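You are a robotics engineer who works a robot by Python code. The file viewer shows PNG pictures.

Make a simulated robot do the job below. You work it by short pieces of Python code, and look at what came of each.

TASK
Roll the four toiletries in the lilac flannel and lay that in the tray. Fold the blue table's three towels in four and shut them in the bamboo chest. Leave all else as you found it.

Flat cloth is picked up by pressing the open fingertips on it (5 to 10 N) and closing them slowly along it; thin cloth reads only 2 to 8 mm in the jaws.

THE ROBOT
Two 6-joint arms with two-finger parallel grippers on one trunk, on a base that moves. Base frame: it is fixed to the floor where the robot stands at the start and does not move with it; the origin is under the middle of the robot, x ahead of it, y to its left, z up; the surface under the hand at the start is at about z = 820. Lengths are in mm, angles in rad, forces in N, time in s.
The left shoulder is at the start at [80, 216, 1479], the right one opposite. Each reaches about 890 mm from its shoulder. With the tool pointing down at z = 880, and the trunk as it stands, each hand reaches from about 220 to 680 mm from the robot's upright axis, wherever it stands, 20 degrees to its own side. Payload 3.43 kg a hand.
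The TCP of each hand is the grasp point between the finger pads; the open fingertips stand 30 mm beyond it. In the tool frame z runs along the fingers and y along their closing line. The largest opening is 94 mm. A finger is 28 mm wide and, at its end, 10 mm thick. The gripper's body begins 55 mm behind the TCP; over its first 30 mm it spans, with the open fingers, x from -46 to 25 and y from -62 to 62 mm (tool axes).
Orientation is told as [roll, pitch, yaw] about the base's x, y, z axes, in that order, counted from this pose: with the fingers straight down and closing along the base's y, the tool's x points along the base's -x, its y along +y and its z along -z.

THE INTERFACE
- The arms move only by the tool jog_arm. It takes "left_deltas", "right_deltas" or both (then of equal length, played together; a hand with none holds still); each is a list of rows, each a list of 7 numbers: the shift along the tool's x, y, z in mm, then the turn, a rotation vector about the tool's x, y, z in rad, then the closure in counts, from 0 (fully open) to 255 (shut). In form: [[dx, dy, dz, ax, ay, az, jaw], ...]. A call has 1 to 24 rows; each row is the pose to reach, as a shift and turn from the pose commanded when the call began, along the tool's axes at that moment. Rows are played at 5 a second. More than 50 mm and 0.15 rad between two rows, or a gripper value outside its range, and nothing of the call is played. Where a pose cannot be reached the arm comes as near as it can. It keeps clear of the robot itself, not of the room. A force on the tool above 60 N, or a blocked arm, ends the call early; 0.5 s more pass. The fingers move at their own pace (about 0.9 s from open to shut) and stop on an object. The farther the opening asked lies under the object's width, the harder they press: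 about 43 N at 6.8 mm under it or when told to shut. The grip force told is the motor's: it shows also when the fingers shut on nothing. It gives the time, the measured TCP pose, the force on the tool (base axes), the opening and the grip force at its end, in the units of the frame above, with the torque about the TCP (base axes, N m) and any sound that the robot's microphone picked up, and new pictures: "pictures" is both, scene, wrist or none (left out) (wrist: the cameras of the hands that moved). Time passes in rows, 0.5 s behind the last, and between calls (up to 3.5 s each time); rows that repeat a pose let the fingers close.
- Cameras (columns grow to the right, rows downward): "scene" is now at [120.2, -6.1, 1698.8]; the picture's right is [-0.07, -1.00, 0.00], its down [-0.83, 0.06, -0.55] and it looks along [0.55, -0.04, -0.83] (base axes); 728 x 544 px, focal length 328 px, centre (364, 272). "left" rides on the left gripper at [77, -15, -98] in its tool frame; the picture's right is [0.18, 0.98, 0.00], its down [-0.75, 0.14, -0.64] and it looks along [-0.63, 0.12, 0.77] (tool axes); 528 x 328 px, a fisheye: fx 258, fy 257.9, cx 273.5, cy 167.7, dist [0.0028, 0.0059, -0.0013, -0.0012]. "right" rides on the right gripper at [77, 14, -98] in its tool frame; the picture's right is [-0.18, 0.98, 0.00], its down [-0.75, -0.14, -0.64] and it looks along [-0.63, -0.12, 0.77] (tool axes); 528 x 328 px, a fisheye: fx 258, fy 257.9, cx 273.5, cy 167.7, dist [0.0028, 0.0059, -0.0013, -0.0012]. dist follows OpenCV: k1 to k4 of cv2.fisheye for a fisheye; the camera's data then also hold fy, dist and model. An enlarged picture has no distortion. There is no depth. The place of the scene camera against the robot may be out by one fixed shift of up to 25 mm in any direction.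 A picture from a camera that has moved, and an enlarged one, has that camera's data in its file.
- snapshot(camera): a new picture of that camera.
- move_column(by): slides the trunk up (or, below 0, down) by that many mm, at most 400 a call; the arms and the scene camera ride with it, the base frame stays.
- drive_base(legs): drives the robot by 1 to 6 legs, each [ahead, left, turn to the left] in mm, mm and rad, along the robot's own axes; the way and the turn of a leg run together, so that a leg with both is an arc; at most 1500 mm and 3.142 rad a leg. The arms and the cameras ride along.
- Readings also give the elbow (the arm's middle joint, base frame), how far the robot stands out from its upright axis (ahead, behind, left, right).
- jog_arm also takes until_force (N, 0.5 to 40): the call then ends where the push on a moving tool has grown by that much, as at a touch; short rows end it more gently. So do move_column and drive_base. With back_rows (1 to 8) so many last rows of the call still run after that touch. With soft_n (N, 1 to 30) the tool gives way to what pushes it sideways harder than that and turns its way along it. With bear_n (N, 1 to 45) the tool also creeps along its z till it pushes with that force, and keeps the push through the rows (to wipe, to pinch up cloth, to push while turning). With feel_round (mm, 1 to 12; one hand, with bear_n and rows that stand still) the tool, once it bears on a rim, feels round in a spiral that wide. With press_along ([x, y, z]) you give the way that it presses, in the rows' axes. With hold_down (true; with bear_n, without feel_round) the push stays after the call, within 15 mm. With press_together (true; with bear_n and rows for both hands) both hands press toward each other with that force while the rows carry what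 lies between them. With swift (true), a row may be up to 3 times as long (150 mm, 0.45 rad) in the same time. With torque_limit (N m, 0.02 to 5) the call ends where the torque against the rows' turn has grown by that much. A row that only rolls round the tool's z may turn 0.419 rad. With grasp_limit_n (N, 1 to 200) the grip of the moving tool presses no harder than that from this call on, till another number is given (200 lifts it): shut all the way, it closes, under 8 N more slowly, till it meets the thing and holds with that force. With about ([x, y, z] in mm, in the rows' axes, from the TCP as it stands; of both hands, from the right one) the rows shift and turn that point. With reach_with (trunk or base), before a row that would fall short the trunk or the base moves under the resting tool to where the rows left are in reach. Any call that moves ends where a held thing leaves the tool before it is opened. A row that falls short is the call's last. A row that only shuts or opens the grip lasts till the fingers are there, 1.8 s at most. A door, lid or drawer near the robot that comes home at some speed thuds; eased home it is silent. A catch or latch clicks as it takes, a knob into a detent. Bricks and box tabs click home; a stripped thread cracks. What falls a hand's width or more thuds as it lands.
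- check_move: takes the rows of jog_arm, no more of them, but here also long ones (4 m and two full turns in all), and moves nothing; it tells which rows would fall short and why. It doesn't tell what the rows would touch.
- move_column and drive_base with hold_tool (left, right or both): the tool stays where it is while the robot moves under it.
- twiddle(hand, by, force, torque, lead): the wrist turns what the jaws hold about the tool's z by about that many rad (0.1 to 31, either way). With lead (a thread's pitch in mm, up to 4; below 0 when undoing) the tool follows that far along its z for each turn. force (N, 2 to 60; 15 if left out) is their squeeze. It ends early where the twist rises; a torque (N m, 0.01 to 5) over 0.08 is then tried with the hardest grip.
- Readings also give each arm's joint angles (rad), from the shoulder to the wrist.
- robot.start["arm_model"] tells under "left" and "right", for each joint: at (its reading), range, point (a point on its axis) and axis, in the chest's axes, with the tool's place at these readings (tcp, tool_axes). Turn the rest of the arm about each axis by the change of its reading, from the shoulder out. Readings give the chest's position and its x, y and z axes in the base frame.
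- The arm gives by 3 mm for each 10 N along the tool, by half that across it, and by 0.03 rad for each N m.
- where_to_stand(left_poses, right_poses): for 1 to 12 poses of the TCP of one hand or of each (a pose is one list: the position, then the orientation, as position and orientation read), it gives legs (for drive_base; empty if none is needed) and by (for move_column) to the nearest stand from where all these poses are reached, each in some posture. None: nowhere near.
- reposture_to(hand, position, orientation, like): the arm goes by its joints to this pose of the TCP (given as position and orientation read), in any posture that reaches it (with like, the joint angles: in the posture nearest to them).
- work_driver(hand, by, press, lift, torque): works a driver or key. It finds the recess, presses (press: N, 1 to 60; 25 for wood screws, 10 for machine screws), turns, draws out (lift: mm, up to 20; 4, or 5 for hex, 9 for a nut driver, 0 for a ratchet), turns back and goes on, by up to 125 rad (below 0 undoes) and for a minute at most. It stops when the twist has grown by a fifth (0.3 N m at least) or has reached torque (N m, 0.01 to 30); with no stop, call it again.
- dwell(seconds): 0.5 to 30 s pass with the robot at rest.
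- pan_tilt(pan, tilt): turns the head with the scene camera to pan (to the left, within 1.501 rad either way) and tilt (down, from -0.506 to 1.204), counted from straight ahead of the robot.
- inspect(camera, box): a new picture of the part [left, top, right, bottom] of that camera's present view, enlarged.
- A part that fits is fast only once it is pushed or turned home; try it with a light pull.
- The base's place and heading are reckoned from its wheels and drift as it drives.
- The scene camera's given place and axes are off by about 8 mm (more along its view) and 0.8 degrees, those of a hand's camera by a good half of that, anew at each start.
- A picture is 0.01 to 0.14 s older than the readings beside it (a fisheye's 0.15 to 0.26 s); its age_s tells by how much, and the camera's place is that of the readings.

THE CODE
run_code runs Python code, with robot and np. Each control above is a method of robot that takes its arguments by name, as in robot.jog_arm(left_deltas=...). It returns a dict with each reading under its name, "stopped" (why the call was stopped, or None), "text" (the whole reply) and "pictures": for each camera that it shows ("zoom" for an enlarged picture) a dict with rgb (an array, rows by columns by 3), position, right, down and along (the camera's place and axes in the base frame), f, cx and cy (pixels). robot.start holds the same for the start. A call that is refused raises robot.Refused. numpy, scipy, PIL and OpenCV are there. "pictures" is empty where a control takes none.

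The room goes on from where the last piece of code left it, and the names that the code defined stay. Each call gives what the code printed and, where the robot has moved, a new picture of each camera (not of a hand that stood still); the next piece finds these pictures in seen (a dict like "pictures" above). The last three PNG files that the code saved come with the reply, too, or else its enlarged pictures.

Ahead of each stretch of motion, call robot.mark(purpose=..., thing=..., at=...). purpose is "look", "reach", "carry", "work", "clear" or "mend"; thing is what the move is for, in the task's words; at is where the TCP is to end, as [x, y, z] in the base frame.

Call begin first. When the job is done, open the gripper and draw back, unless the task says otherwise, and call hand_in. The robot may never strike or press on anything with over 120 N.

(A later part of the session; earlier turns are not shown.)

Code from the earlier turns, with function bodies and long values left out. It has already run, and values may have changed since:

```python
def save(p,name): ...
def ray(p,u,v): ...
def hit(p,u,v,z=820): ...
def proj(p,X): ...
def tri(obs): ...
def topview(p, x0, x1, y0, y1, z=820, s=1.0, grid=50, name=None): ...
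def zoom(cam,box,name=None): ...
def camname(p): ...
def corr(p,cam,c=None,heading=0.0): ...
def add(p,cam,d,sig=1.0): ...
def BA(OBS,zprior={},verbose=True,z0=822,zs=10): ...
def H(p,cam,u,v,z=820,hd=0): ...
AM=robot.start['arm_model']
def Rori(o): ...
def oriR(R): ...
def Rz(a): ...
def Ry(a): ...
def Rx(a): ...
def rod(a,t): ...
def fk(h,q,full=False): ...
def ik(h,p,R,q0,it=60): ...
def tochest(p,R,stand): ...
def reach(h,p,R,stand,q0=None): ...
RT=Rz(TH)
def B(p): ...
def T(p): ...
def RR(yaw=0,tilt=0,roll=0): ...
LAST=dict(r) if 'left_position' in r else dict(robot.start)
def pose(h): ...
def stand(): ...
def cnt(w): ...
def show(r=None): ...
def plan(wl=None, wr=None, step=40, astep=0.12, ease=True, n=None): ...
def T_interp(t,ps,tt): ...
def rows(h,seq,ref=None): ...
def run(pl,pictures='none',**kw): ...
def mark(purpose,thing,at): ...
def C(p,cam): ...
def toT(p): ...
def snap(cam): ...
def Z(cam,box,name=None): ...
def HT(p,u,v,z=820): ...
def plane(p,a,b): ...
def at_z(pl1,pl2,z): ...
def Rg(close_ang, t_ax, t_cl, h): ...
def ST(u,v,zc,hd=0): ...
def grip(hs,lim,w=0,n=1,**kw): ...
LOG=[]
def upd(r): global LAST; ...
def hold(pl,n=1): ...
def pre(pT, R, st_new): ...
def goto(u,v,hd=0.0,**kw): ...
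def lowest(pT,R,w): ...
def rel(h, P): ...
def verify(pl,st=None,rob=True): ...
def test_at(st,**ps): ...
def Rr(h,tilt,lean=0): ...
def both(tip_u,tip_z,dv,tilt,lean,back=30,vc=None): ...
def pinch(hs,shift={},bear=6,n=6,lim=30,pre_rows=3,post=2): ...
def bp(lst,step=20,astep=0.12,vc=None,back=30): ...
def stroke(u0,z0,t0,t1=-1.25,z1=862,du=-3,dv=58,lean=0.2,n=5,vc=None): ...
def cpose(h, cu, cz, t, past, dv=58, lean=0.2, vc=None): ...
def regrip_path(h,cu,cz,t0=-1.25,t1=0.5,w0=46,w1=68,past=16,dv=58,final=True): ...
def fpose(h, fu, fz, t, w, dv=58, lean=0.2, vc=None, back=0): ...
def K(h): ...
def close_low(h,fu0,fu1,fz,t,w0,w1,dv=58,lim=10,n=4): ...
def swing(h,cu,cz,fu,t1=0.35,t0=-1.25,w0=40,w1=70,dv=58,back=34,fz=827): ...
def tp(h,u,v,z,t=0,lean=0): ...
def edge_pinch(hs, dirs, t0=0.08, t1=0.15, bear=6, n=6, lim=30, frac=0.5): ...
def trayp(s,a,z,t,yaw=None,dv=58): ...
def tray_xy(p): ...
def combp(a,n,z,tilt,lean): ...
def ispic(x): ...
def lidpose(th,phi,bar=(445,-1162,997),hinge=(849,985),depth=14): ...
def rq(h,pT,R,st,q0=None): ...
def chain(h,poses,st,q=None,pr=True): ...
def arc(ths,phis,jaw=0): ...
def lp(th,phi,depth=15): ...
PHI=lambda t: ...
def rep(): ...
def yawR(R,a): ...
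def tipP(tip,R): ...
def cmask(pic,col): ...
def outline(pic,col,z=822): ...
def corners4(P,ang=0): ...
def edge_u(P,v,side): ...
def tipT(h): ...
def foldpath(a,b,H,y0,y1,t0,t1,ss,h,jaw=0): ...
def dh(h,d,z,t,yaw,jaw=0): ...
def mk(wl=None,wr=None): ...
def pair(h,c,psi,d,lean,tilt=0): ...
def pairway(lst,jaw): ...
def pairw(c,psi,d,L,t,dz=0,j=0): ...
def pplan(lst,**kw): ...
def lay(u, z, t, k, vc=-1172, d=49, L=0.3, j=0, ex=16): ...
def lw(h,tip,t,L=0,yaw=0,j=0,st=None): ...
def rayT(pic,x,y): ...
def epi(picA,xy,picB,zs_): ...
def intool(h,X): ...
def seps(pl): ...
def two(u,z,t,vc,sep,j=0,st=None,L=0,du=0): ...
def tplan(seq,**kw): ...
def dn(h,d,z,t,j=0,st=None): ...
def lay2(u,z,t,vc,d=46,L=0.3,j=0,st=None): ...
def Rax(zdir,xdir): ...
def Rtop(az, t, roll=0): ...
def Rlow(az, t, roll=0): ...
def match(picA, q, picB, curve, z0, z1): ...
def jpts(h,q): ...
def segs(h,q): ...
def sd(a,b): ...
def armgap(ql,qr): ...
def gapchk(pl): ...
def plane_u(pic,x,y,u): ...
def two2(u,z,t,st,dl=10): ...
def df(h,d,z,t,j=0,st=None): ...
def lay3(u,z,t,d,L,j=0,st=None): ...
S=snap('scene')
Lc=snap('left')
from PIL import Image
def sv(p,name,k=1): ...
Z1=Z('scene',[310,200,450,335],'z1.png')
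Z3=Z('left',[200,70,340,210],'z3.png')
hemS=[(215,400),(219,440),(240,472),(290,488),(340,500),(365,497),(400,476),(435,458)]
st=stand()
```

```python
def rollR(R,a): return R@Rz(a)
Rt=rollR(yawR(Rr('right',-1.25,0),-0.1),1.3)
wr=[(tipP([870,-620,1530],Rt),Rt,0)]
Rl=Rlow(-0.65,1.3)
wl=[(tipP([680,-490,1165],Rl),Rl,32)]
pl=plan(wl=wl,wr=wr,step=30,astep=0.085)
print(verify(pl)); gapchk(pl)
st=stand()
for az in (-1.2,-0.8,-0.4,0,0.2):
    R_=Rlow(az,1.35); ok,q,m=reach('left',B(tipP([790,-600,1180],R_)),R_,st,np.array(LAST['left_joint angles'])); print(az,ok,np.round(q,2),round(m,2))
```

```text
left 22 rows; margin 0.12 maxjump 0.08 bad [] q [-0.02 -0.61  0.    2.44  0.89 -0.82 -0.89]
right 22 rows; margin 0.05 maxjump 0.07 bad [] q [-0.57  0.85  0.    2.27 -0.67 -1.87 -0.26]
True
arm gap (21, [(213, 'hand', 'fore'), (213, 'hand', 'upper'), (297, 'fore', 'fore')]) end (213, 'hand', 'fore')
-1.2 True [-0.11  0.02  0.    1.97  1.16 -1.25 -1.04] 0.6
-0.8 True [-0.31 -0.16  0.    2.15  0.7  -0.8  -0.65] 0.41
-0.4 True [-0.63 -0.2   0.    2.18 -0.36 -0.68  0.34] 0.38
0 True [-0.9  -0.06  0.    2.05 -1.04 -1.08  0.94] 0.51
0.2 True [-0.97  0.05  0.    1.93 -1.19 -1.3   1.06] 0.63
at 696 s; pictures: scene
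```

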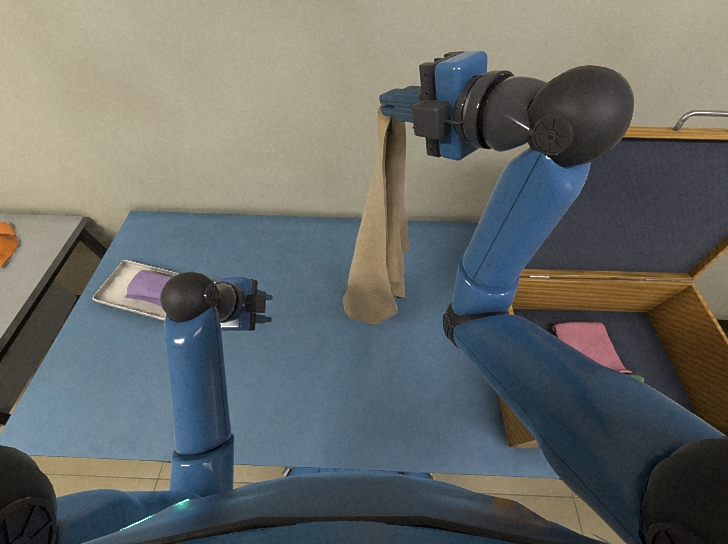

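```python
Rt=rollR(yawR(Rr('right',-1.25,0),0.45),1.85)
wr=[(tipP([870,-610,1530],Rt),Rt,0)]
Rl=Rlow(-0.8,1.3)
wl=[(tipP([700,-470,1165],Rl),Rl,32)]
pl=plan(wl=wl,wr=wr,step=30,astep=0.095)
ok=verify(pl); gapchk(pl)
if ok:
    mark('reach','beige towel',[700,-470,1165])
    r=run(pl); show()
```

```text
left 22 rows; margin 0.2 maxjump 0.05 bad [] q [ 0.23 -0.45  0.    2.36  1.1  -1.18 -1.06]
right 22 rows; margin 0.07 maxjump 0.09 bad [] q [-0.23  0.84  0.    2.35  0.21 -1.94  0.29]
arm gap (21, [(326, 'hand', 'fore'), (326, 'hand', 'upper'), (420, 'upper', 'upper')]) end (326, 'hand', 'fore')
t 700.7 stopped None | stand T [ 281. -567.] hd 0.004 zc 1499.4
  left T [ 679.8 -449.8 1173.8] z [ 0.67 -0.69 -0.27] y [ 0.72  0.7  -0.  ] F [-2.3  2.1  0.5] w 32.5 g 0.1
  right T [ 843.9 -623.4 1540. ] z [ 0.85  0.41 -0.32] y [-0.34  0.9   0.26] F [-1.5  1.2 -1.8] w 3.1 g 23.4
  >> stops so far: 2
at 701 s; pictures: scene, right, left
```

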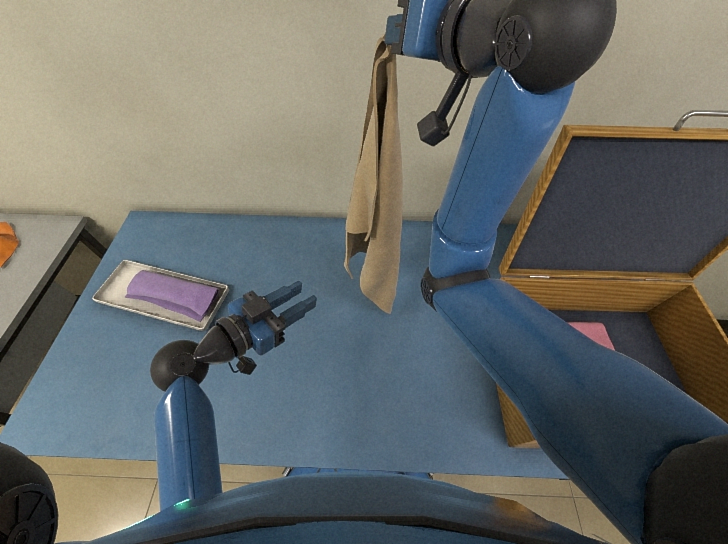

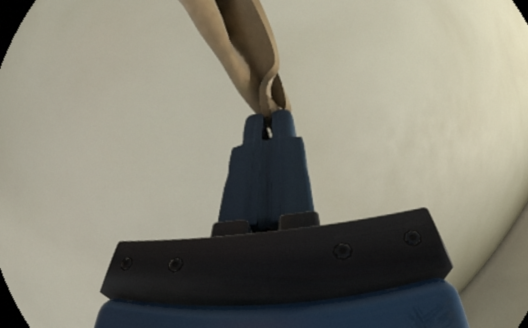

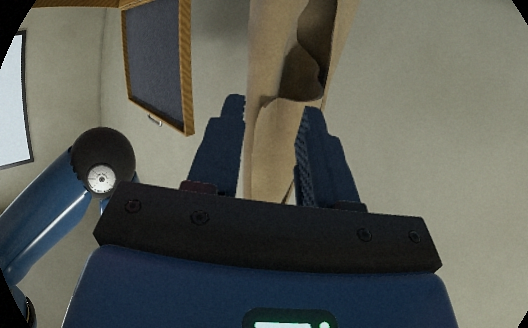

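```python
S=snap('scene'); Lc=snap('left')
Z1=Z('scene',[310,170,450,320],'z1.png'); Z3=Z('left',[200,0,380,180],'z3.png'); Z2=Z('scene',[330,20,450,200],'z2.png')
```

```text
at 705 s; pictures: z1.png, z3.png, z2.png
```

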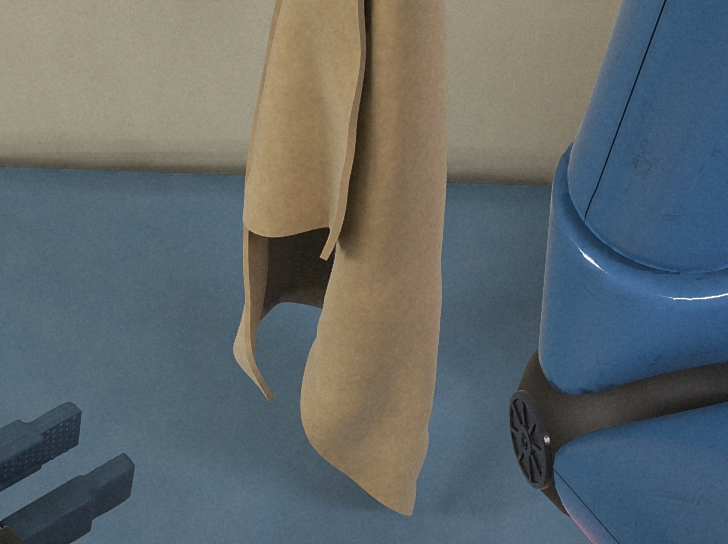

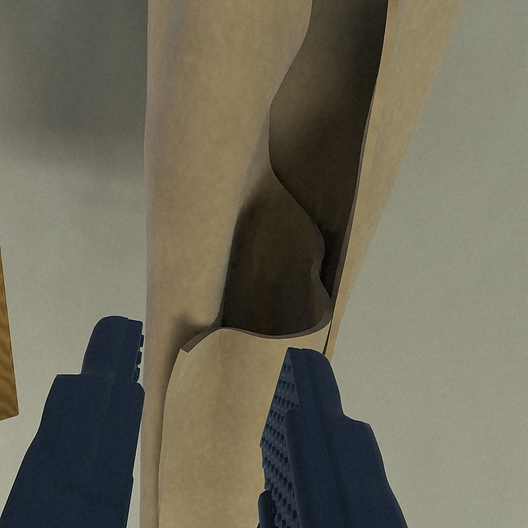

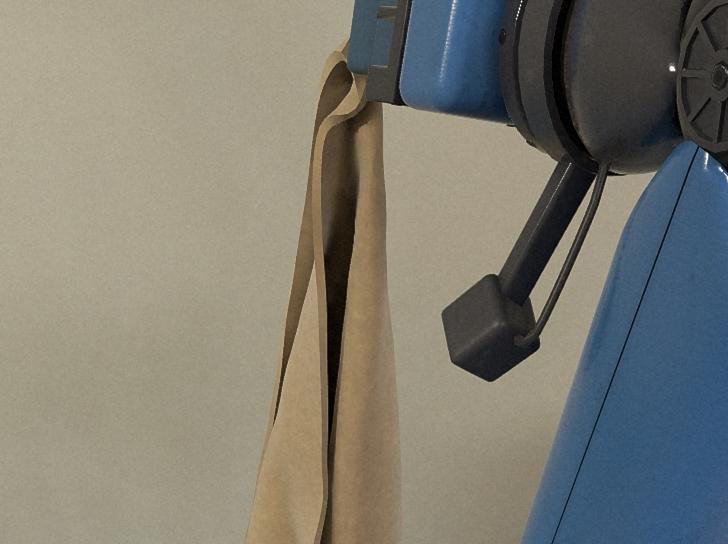

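```python
X,e=tri([(Z1,324,259),(Z3,184,351)]); print('B',np.round(X,1),e)
hemS=[(324,259),(328,245),(331,232),(322,228),(300,233),(270,237),(252,232),(244,218)]
for q in [(195,340),(207,332),(225,327),(250,333),(280,337),(315,330),(331,305)]:
    print(q,match(Z3,q,Z1,hemS,1100,1300))
edgeS=[(324,259),(340,225),(350,150),(360,80),(361,0)]
for q in [(175,370),(165,400),(160,450),(158,520)]:
    print('edge',q,match(Z3,q,Z1,edgeS,1150,1400))
print(np.linalg.norm(X-tipT('right')))
print([np.round(plane_u(Z1,411,515,u)) for u in (780,800,820)],[np.round(plane_u(Z1,272,400,u)) for u in (850,880,910)])
```

```text
B [ 810.1 -587.2 1186.9] [array([-2. , -2.2]), array([-2.7, -2. ])]
(195, 340) (array([ 823.1, -591.1, 1183.5]), np.float64(0.3))
(207, 332) (array([ 831.6, -591.6, 1179.5]), np.float64(0.8))
(225, 327) (array([ 838.5, -586. , 1175.5]), np.float64(1.8))
(250, 333) (array([ 836.5, -567.6, 1174. ]), np.float64(0.3))
(280, 337) (array([ 837.5, -550. , 1171.5]), np.float64(1.8))
(315, 330) (array([ 853.5, -541.8, 1166. ]), np.float64(0.5))
(331, 305) (array([ 865. , -543.4, 1154. ]), np.float64(3.8))
edge (175, 370) (array([ 816.2, -595. , 1200. ]), np.float64(0.6))
edge (165, 400) (array([ 813.9, -596.5, 1216.5]), np.float64(0.5))
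edge (160, 450) (array([ 818.5, -598.8, 1246.5]), np.float64(0.5))
edge (158, 520) (array([ 831.1, -603.4, 1296. ]), np.float64(0.7))
349.552969877962
[array([ 780., -658.,  924.]), array([ 800., -662.,  884.]), array([ 820., -667.,  843.])] [array([ 850., -556.,  968.]), array([ 880., -554.,  919.]), array([ 910., -553.,  870.])]
at 705 s; pictures: none, as the robot has not moved
```

```python
for vv_ in (-610,-630,-650):
    b,d=rayT(Z3,146,350); print(np.round(b+d*(vv_-b[1])/d[1]))
Rl=Rlow(0.0,1.42)
wl=[(tipP([772,-592,1203],Rl),Rl,26)]
pl=plan(wl=wl,step=30,astep=0.1)
ok=verify(pl); gapchk(pl)
print([np.round(T(p+30*R[:,2])) for p,R,j in pl['left']])
if ok:
    mark('reach','beige towel',[805,-592,1207])
    r=run(pl); show()
    S=snap('scene'); Lc=snap('left')
    Z1=Z('scene',[320,180,440,300],'z1.png'); Z3=Z('left',[210,30,350,170],'z3.png')
```

```text
[ 808. -610. 1193.]
[ 827. -630. 1199.]
[ 846. -650. 1205.]
left 10 rows; margin 0.17 maxjump 0.44 bad [] q [-0.93 -0.11  0.    2.12 -1.11 -1.08  0.96]
arm gap (9, [(136, 'hand', 'fore'), (136, 'hand', 'upper'), (166, 'fore', 'upper')]) end (136, 'hand', 'fore')
[array([ 705., -478., 1168.]), array([ 714., -492., 1172.]), array([ 722., -506., 1176.]), array([ 730., -519., 1180.]), array([ 739., -533., 1185.]), array([ 746., -546., 1189.]), array([ 754., -560., 1193.]), array([ 762., -573., 1197.]), array([ 769., -586., 1201.]), array([ 772., -592., 1203.])]
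t 707.3 stopped None | stand T [ 281. -567.] hd 0.004 zc 1499.4
  left T [ 741.5 -592.2 1207.2] z [ 0.99 -0.   -0.14] y [0. 1. 0.] F [-1.6  4.8 -1.8] w 26.7 g 0.0
  right T [ 844.  -623.1 1539.5] z [ 0.86  0.41 -0.31] y [-0.34  0.9   0.26] F [-0.3  0.3 -0.9] w 3.1 g 24.5
  >> stops so far: 2
at 708 s; pictures: scene, left, z1.png, z3.png
```

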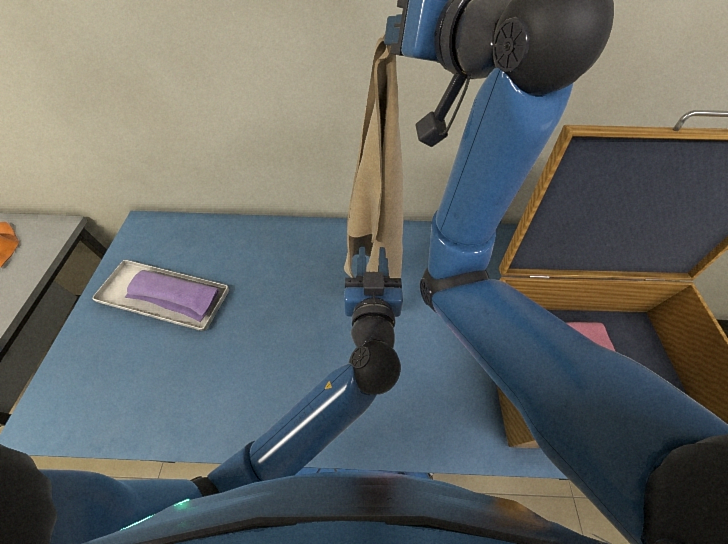

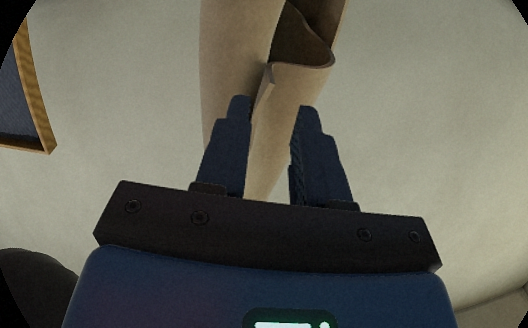

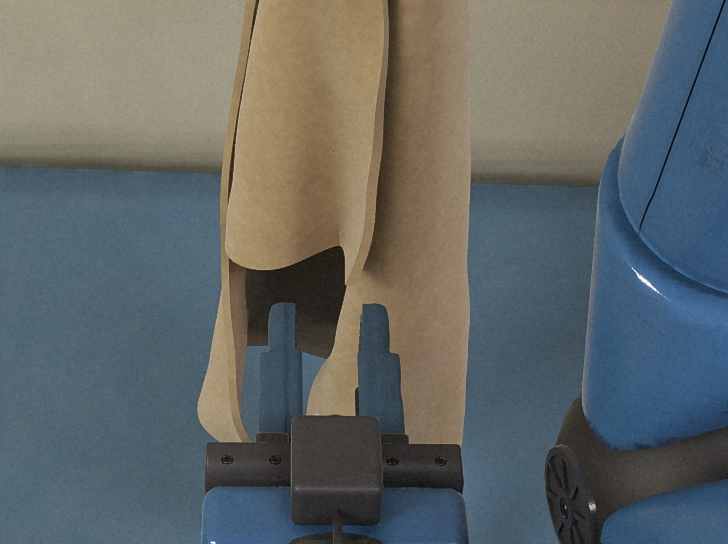

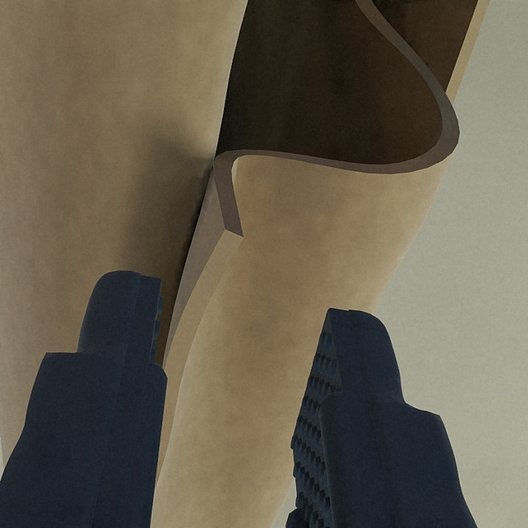

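```python
show()
X,e=tri([(Z1,350,285),(Z3,234,234)]); print('B',np.round(X,1),e,intool('left',X))
X2,e=tri([(Z1,341,247),(Z3,226,156)]); print('bend',np.round(X2,1),e,intool('left',X2))
X3,e=tri([(Z1,228,255),(Z3,450,150)]); print('left fold',np.round(X3,1),e)
edgeS=[(350,285),(364,255),(372,200),(378,120),(385,40)]
for q in [(215,262),(195,305),(178,355),(165,420)]:
    print('edge',q,match(Z3,q,Z1,edgeS,1150,1400))
tp=tipT('left'); print(tp)
for dv in (-13,13):
    print(np.round(proj(Z1,tp+[0,dv,14])),np.round(proj(Z3,tp+[0,dv,-14])))
S=snap('scene'); Lc=snap('left')
Z1b=Z('scene',[320,180,440,300],'z1.png'); Z3b=Z('left',[210,30,350,170],'z3.png')
```

```text
t 707.3 stopped None | stand T [ 281. -567.] hd 0.004 zc 1499.4
  left T [ 741.5 -592.2 1207.2] z [ 0.99 -0.   -0.14] y [0. 1. 0.] F [-1.6  4.8 -1.8] w 26.7 g 0.0
  right T [ 844.  -623.1 1539.5] z [ 0.86  0.41 -0.31] y [-0.34  0.9   0.26] F [-0.3  0.3 -0.9] w 3.1 g 24.5
  >> stops so far: 2
B [ 805.1 -599.8 1186.5] [array([-10.3,   0.6]), array([-23.1,  -2.5])] [11.4 -7.4 65.9]
bend [ 835.  -599.6 1176.9] [array([-3.,  0.]), array([-6.2, -0.8])] [16.5 -7.1 96.9]
left fold [ 837.8 -548.8 1166.8] [array([ 0.3, -0.2]), array([0.9, 0. ])]
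edge (215, 262) (array([ 800.6, -598.2, 1191. ]), np.float64(13.6))
edge (195, 305) (array([ 795.5, -600.8, 1198.5]), np.float64(6.7))
edge (178, 355) (array([ 789.8, -602.6, 1207. ]), np.float64(1.7))
edge (165, 420) (array([ 783.2, -603.3, 1218. ]), np.float64(0.6))
[ 771.2348578  -592.32675735 1202.87128193]
[[357. 305.]] [[174. 290.]]
[[294. 304.]] [[328. 318.]]
at 710 s; pictures: z1.png, z3.png
```

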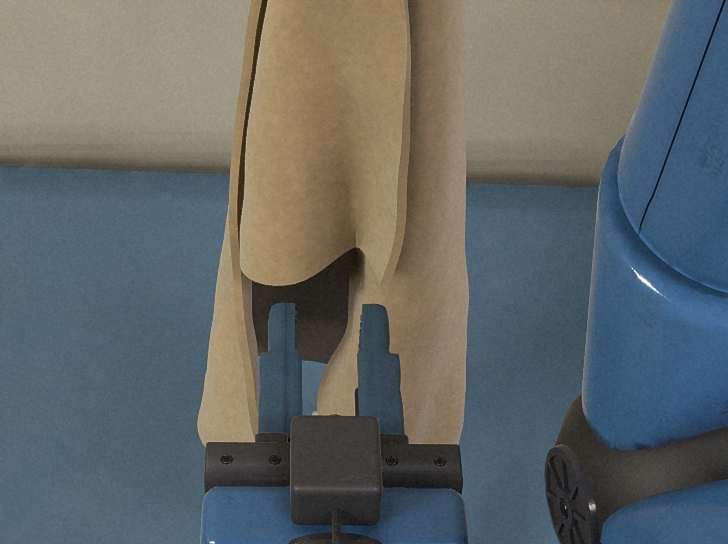

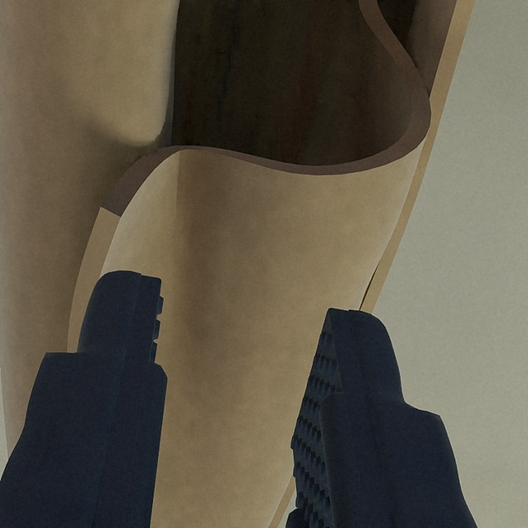

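```python
r=upd(robot.dwell(seconds=4))
ims=[]
for k in range(3):
    a=Z('scene',[340,200,420,270]); b=Z('left',[210,30,350,170])
    ims.append((a,b))
W=Image.new('RGB',(3*500,374+500))
for k,(a,b) in enumerate(ims):
    W.paste(Image.fromarray(a['rgb']).resize((500,374)),(500*k,0)); W.paste(Image.fromarray(b['rgb']).resize((500,500)),(500*k,374))
W.save('w.png')
Z1=Z('scene',[320,180,440,300],'z1.png'); Z3=Z('left',[210,30,350,170],'z3.png')
```

```text
at 714 s; pictures: scene, w.png, z1.png, z3.png
```

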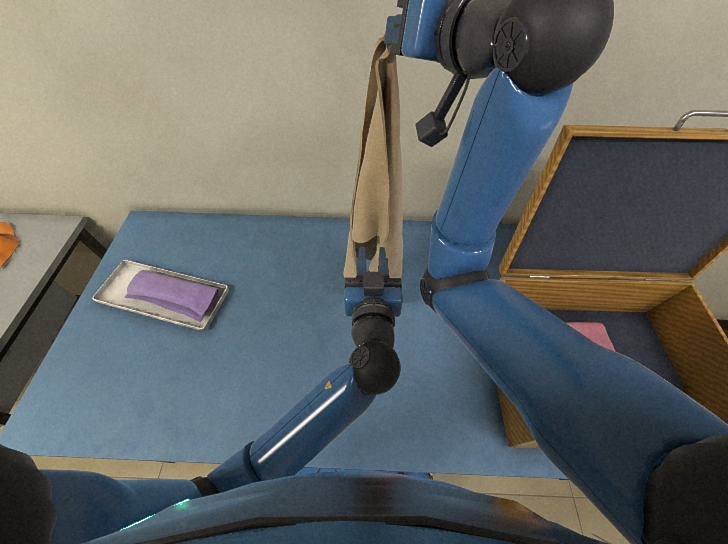

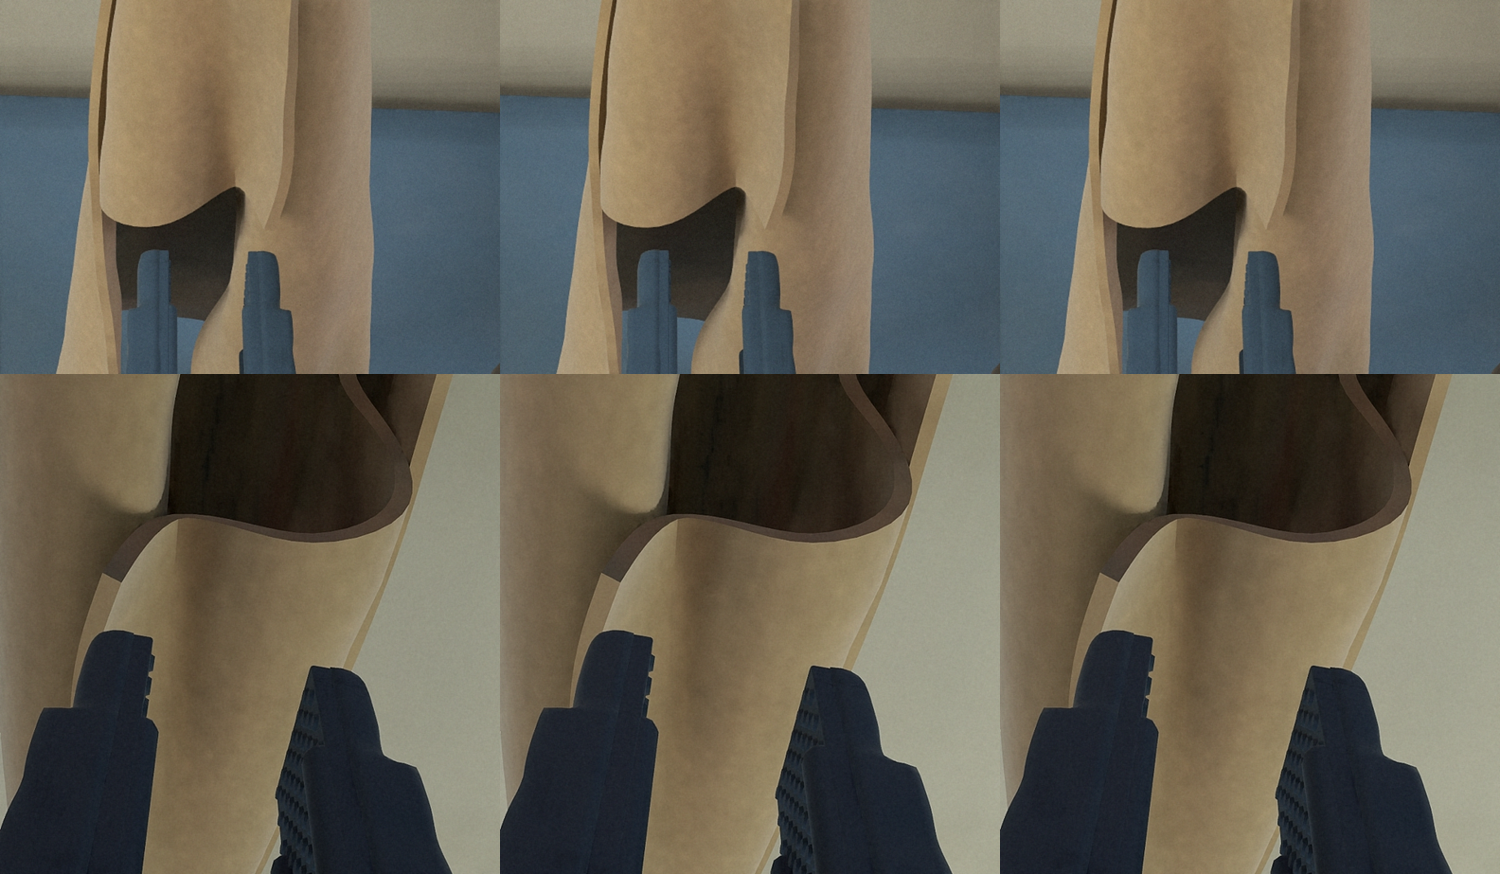

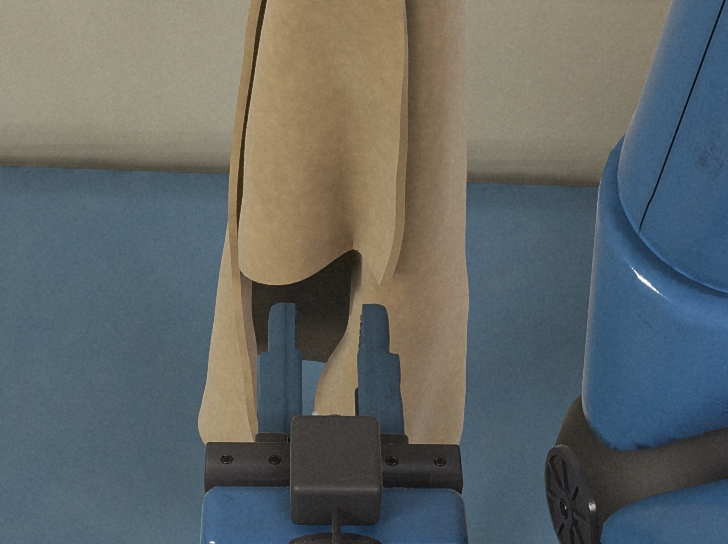

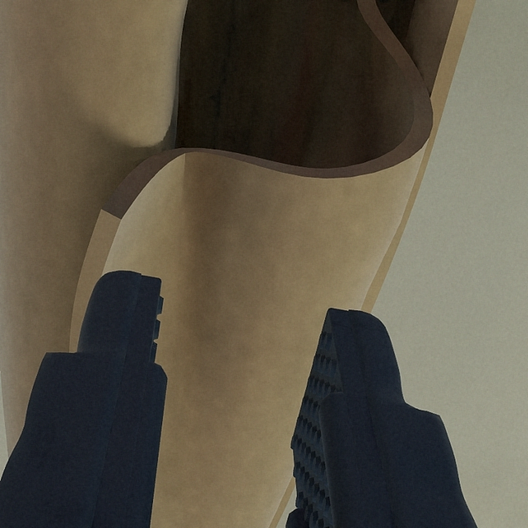

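```python
X,e=tri([(Z1,385,285),(Z3,111,214)]); print('B',np.round(X,1),e,intool('left',X))
X2,e=tri([(Z1,356,250),(Z3,185,151)]); print('bend',np.round(X2,1),e,intool('left',X2))
X3,e=tri([(Z1,241,268),(Z3,425,140)]); print('left fold',np.round(X3,1),e)
edgeS=[(385,285),(395,260),(400,200),(403,120),(405,40)]
for q in [(101,245),(90,280),(78,325)]:
    print('edge',q,match(Z3,q,Z1,edgeS,1150,1400))
```

```text
B [ 805.5 -619.8 1186.8] [array([-0.4,  0.1]), array([-1.1, -0.2])] [ 10.8 -27.4  66.5]
bend [ 833.2 -607.7 1177.2] [array([-0.6,  0.1]), array([-1.3, -0.2])] [ 16.3 -15.2  95.2]
left fold [ 831.7 -555.8 1165.2] [array([ 2. , -0.4]), array([4.4, 0.3])]
edge (101, 245) (array([ 899.7, -629.3, 1218.5]), np.float64(0.1))
edge (90, 280) (array([ 849.1, -626.6, 1214. ]), np.float64(0.4))
edge (78, 325) (array([ 803.6, -623.7, 1209.5]), np.float64(1.8))
at 714 s; pictures: none, as the robot has not moved
```

```python
print(np.round(T(LAST['right_elbow'])) if 'right_elbow' in LAST else [k for k in LAST if 'elb' in k])
for az in (-0.25,-0.15,-0.05,0.1):
    Rl=Rlow(az,1.42); dd=np.array([np.cos(az),np.sin(az),0])
    tip=np.array([827,-617.5,1201.])
    wl=[(tipP(tip-dd*34+[0,0,4],Rl),Rl,28,14),(tipP(tip,Rl),Rl,28,11)]
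    pl=plan(wl=wl,astep=0.06); print(az); verify(pl); gapchk(pl)
```

```text
[ 647. -712. 1285.]
-0.25
left 9 rows; margin 0.41 maxjump 0.1 bad [] q [-0.72 -0.06  0.    2.06 -0.71 -0.74  0.64]
arm gap (1, [(140, 'hand', 'fore'), (140, 'hand', 'upper'), (173, 'fore', 'upper')]) end (149, 'hand', 'fore')
-0.15
left 7 rows; margin 0.44 maxjump 0.08 bad [] q [-0.78 -0.02  0.    2.03 -0.88 -0.84  0.79]
arm gap (4, [(132, 'hand', 'fore'), (132, 'hand', 'upper'), (153, 'fore', 'fore')]) end (134, 'hand', 'fore')
-0.05
left 7 rows; margin 0.46 maxjump 0.03 bad [] q [-0.83  0.02  0.    1.98 -1.01 -0.95  0.9 ]
check: left hand would fall short: row 3, 4, 5, 6, 7 (row 3: the arm would meet the other arm; short by 9.0 mm and 0.017 rad; another posture of the arm reaches the last pose; with reach_with the robot looks for a place from which the rows are in reach)
arm gap (4, [(117, 'hand', 'fore'), (117, 'hand', 'upper'), (134, 'fore', 'fore')]) end (118, 'hand', 'fore')
0.1
left 7 rows; margin 0.48 maxjump 0.06 bad [] q [-0.89  0.09  0.    1.9  -1.16 -1.12  1.01]
check: left hand would fall short: row 2, 3, 4, 5, 6, 7 (row 2: the arm would meet the other arm; short by 12.0 mm and 0.035 rad; the last pose is in reach with the trunk moved by -500.0 mm; with reach_with the robot looks for a place from which the rows are in reach)
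arm gap (4, [(93, 'hand', 'fore'), (93, 'hand', 'upper'), (106, 'fore', 'upper')]) end (94, 'hand', 'fore')
at 714 s; pictures: scene
```

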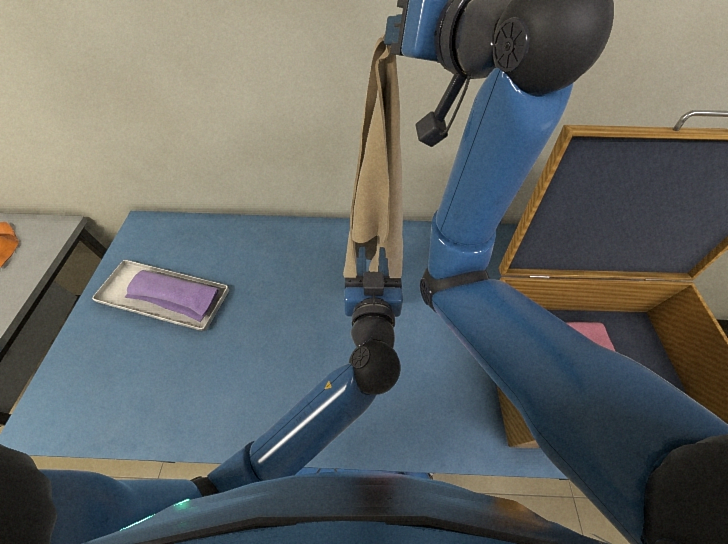

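```python
Rl=Rlow(-0.17,1.42); tip=np.array([827,-619,1201.])
wl=[(tipP([795,-618,1203],Rl),Rl,30,14),(tipP(tip,Rl),Rl,29,11)]
pl=plan(wl=wl,astep=0.06); ok=verify(pl); gapchk(pl)
if ok:
    mark('reach','beige towel',tipP(tip,Rl)); r=run(pl); show()
    Z1=Z('scene',[330,180,450,300],'z1.png'); Z3=Z('left',[200,30,340,170],'z3.png')
```

```text
left 7 rows; margin 0.45 maxjump 0.08 bad [] q [-0.77 -0.03  0.    2.03 -0.86 -0.82  0.77]
arm gap (1, [(130, 'hand', 'fore'), (130, 'hand', 'upper'), (162, 'fore', 'upper')]) end (135, 'hand', 'fore')
t 716.9 stopped None | stand T [ 281. -567.] hd 0.004 zc 1499.4
  left T [ 797.3 -614.7 1205.9] z [ 0.97 -0.17 -0.16] y [ 0.17  0.99 -0.  ] F [-2.6  2.6 -1.6] w 29.4 g 0.0
  right T [ 844.  -623.  1539.5] z [ 0.86  0.41 -0.31] y [-0.34  0.9   0.26] F [-0.2  0.1 -1.9] w 3.1 g 24.0
  >> stops so far: 2
at 717 s; pictures: scene, left, z1.png, z3.png
```

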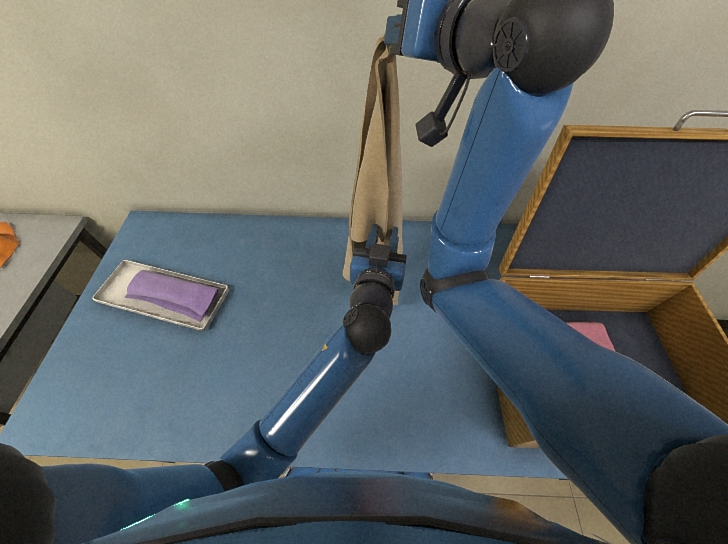

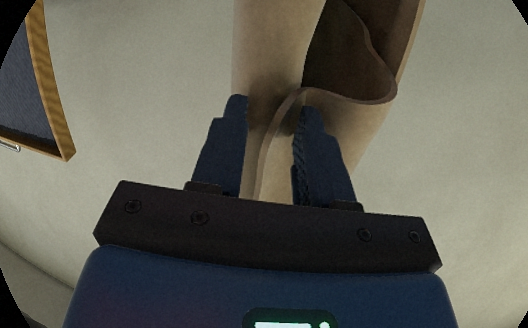

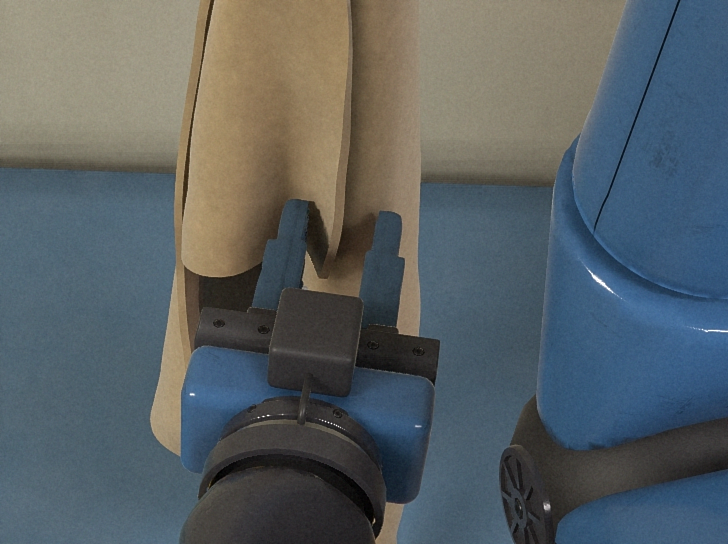

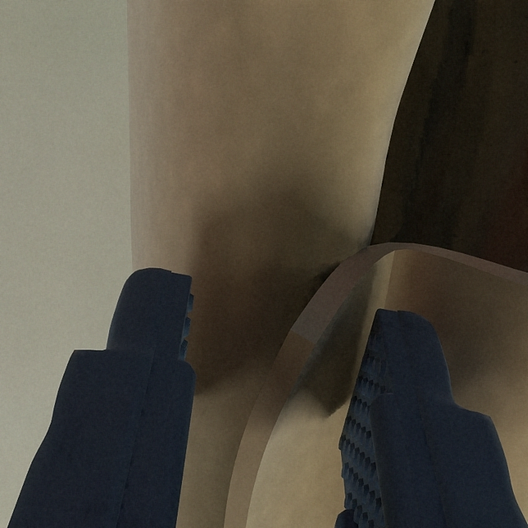

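```python
X,e=tri([(Z1,324,277),(Z3,300,336)]); print('B',np.round(X,1),e,intool('left',X))
xt=intool('left',X)
if 5<xt[2]<19 and abs(xt[0])<19:
    r=grip(['left'],30); show()
    Z1=Z('scene',[330,180,450,300],'z1.png'); Z3=Z('left',[200,30,340,170],'z3.png')
```

```text
B [ 810.3 -614.8 1186.3] [array([3.6, 0.1]), array([11.1,  2.1])] [17.4  2.1 15.6]
t 721.3 stopped None | stand T [ 281. -567.] hd 0.004 zc 1499.4
  left T [ 797.7 -614.7 1205.1] z [ 0.97 -0.17 -0.15] y [ 0.17  0.99 -0.  ] F [-1.2  3.7 -1.6] w 5.6 g 27.2
  right T [ 844.  -622.9 1539.5] z [ 0.86  0.41 -0.31] y [-0.34  0.9   0.26] F [-0.2  0.2 -1.9] w 3.1 g 24.0
  >> stops so far: 2
at 721 s; pictures: scene, left, z1.png, z3.png
```

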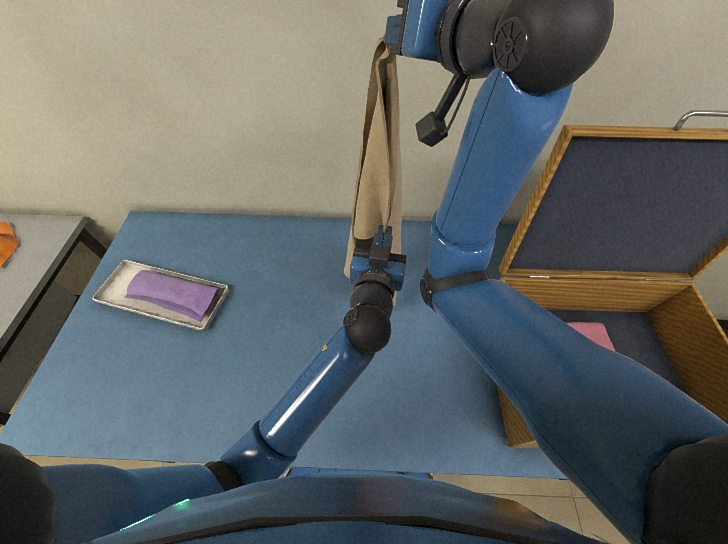

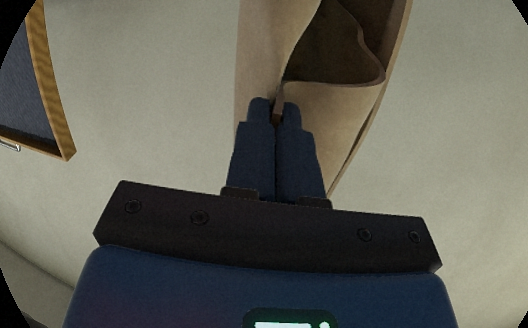

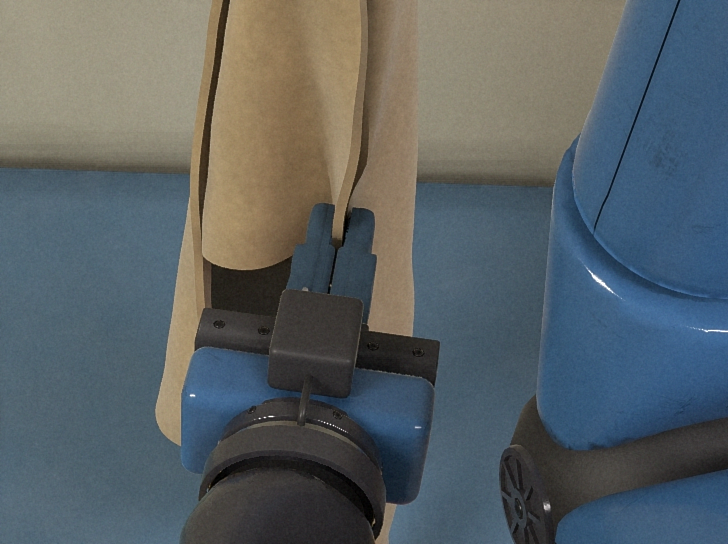

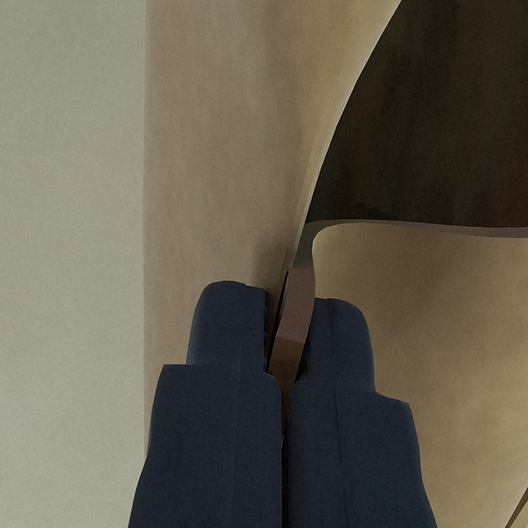

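```python
def RR(t,yaw,phi,L=0): return rollR(yawR(Rr('right',t,L),yaw),phi)
st=stand()
q=np.array(LAST['right_joint angles'])
for tip,t,yaw,phi in [([870,-630,1520],-1.25,0.4,2.4),([865,-660,1490],-1.2,0.3,3.1),([860,-690,1460],-1.15,0.2,3.8),([860,-710,1430],-1.1,0.1,4.4),([800,-710,1300],-0.9,0.1,4.4),([650,-710,1150],-0.5,0.1,4.4),([600,-710,1090],-0.4,0.1,4.4),([750,-710,960],-0.25,0.1,4.4),([800,-710,950],-0.1,0.1,4.4)]:
    R_=RR(t,yaw,phi); ok,q2,m=reach('right',B(tipP(tip,R_)),R_,st,q); print(tip,ok,np.round(q2,2),round(m,2),'x',np.round(RT.T@R_[:,0],2))
    if ok: q=q2
q=np.array(LAST['left_joint angles'])
for tip,t,L,yaw in [([830,-540,1230],-1.3,0,0),([860,-400,1430],-1.1,0,0),([800,-400,1300],-0.9,0,0),([600,-400,1090],-0.3,0,0)]:
    w=lw('left',tip,t,L,yaw); ok,q2,m=reach('left',B(w[0]),w[1],st,q); print(tip,ok,np.round(q2,2),round(m,2)); q=q2
```

```text
[870, -630, 1520] True [-0.21  0.81  0.    2.38  0.19 -1.93  0.84] 0.07 x [-0.48  0.6  -0.64]
[865, -660, 1490] True [-0.19  0.74  0.    2.43  0.11 -1.97  1.53] 0.04 x [-0.31  0.95 -0.04]
[860, -690, 1460] True [-0.17  0.67  0.    2.47  0.03 -1.99  2.23] 0.02 x [0.09 0.82 0.56]
[860, -710, 1430] True [-0.17  0.6   0.    2.47 -0.07 -1.97  2.83] 0.03 x [0.4  0.35 0.85]
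[800, -710, 1300] False [-0.2   0.25  0.    2.57 -0.09 -1.92  2.87] 0.0 x [0.56 0.36 0.75]
[650, -710, 1150] False [-0.33 -0.24  0.    2.57 -0.12 -1.94  2.99] 0.0 x [0.8  0.39 0.46]
[600, -710, 1090] False [-0.4  -0.45  0.    2.57 -0.12 -1.79  3.  ] 0.0 x [0.84 0.39 0.37]
[750, -710, 960] True [-0.19 -0.04  0.    1.89 -0.02 -1.6   2.92] 0.08 x [0.89 0.4  0.24]
[800, -710, 950] True [-0.16  0.18  0.    1.61 -0.01 -1.69  2.89] 0.11 x [0.91 0.4  0.1 ]
[830, -540, 1230] True [-0.66 -0.02  0.    2.22 -0.73 -1.09 -0.98] 0.35
[860, -400, 1430] True [-0.17  0.6   0.    2.47 -0.16 -1.97 -1.56] 0.03
[800, -400, 1300] False [-0.19  0.25  0.    2.57 -0.16 -1.92 -1.51] 0.0
[600, -400, 1090] False [-0.28 -0.37  0.    2.57 -0.09 -1.94 -1.33] 0.0
at 721 s; pictures: none, as the robot has not moved
```

```python
show()
def wR(tip,t,yaw,phi,L=0,j=0,st=None):
    R_=RR(t,yaw,phi,L); w=(tipP(tip,R_),R_,j); return w+((st,) if st else ())
Rl1=Rlow(-0.2,1.35,0.55); Rl2=Rlow(-0.15,1.25,1.1)
print(np.round(RT.T@Rl2[:,0],2),np.round(RT.T@Rr('left',-1.1)[:,0],2))
wl=[(tipP([830,-565,1220],Rl1),Rl1,0),(tipP([865,-510,1290],Rl2),Rl2,0)]
wr=[wR([876,-650,1515],-1.25,0.38,2.5),wR([888,-715,1490],-1.22,0.25,3.2)]
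pl=plan(wl=wl,wr=wr,step=25,astep=0.12); ok=verify(pl); gapchk(pl); print(seps(pl))
```

```text
t 721.3 stopped None | stand T [ 281. -567.] hd 0.004 zc 1499.4
  left T [ 797.7 -614.7 1205.1] z [ 0.97 -0.17 -0.15] y [ 0.17  0.99 -0.  ] F [-1.2  3.7 -1.6] w 5.6 g 27.2
  right T [ 844.  -622.9 1539.5] z [ 0.86  0.41 -0.31] y [-0.34  0.9   0.26] F [-0.2  0.2 -1.9] w 3.1 g 24.0
  >> stops so far: 2
[-0.27 -0.86 -0.43] [-0.  1. -0.]
left 13 rows; margin 0.24 maxjump 0.07 bad [] q [-0.42  0.12  0.    2.33 -0.27 -1.22  1.28]
right 13 rows; margin 0.07 maxjump 0.11 bad [] q [-0.04  0.73  0.    2.39  0.21 -1.9   1.62]
arm gap (1, [(152, 'hand', 'fore'), (152, 'hand', 'upper'), (165, 'fore', 'fore')]) end (291, 'hand', 'fore')
[331, 328, 324, 319, 315, 311, 307, 303, 298, 293, 290, 288, 287]
at 721 s; pictures: scene
```

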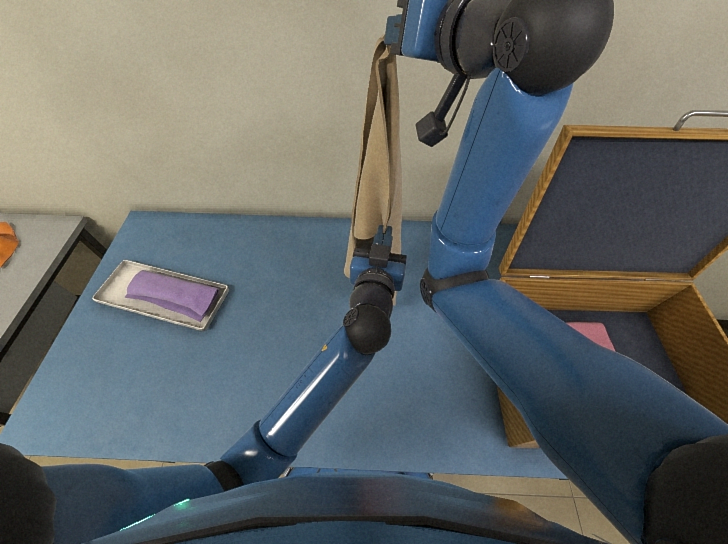

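```python
Rl1=Rlow(-0.2,1.35,-0.5); Rl2=Rlow(-0.15,1.25,-1.0)
print(np.round(RT.T@Rl2[:,0],2))
wl=[(tipP([830,-565,1218],Rl1),Rl1,0),(tipP([865,-500,1280],Rl2),Rl2,0)]
wr=[wR([876,-650,1515],-1.25,0.38,2.5),wR([888,-715,1490],-1.22,0.25,3.2)]
pl=plan(wl=wl,wr=wr,step=25,astep=0.11); ok=verify(pl); gapchk(pl); print(seps(pl))
if ok:
    mark('work','beige towel',wl[-1][0]); r=run(pl); show()
```

```text
[-0.04  0.86 -0.51]
left 14 rows; margin 0.24 maxjump 0.14 bad [] q [-0.39  0.09  0.    2.33 -0.24 -1.18 -0.83]
right 14 rows; margin 0.07 maxjump 0.11 bad [] q [-0.04  0.73  0.    2.39  0.21 -1.9   1.62]
arm gap (1, [(151, 'hand', 'fore'), (151, 'hand', 'upper'), (164, 'fore', 'fore')]) end (301, 'hand', 'fore')
[331, 328, 325, 321, 317, 314, 311, 309, 306, 303, 301, 300, 300, 301]
t 724.7 stopped None | stand T [ 281. -567.] hd 0.004 zc 1499.4
  left T [ 836.2 -495.7 1290.2] z [ 0.94 -0.14 -0.31] y [0.34 0.49 0.8 ] F [-2.2  2.5 -2.5] w 5.3 g 26.5
  right T [ 861.1 -722.  1500.5] z [ 0.91  0.23 -0.34] y [0.34 0.03 0.94] F [-0.9  2.1 -1.1] w 3.1 g 23.6
  >> stops so far: 2
at 725 s; pictures: scene, right, left
```

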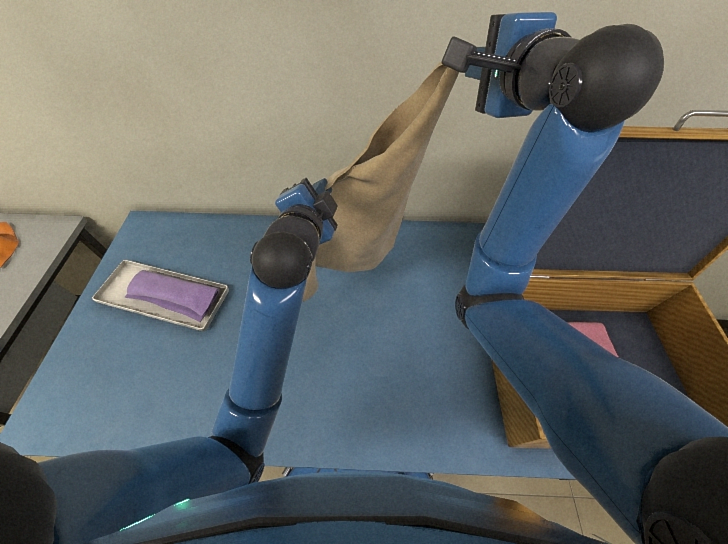

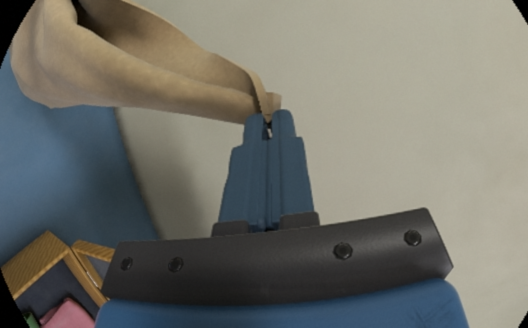

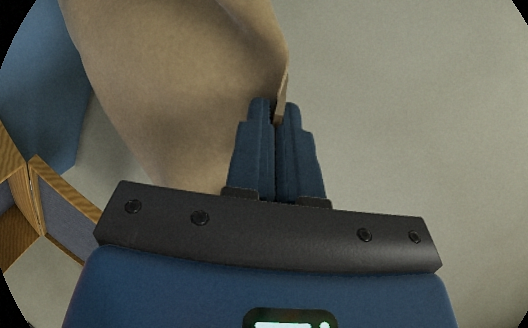

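```python
Z1=Z('scene',[290,50,470,310],'z1.png'); Z2=Z('scene',[305,140,385,220],'z2.png'); Z3=Z('left',[190,0,350,160],'z3.png')
```

```text
at 729 s; pictures: z1.png, z2.png, z3.png
```

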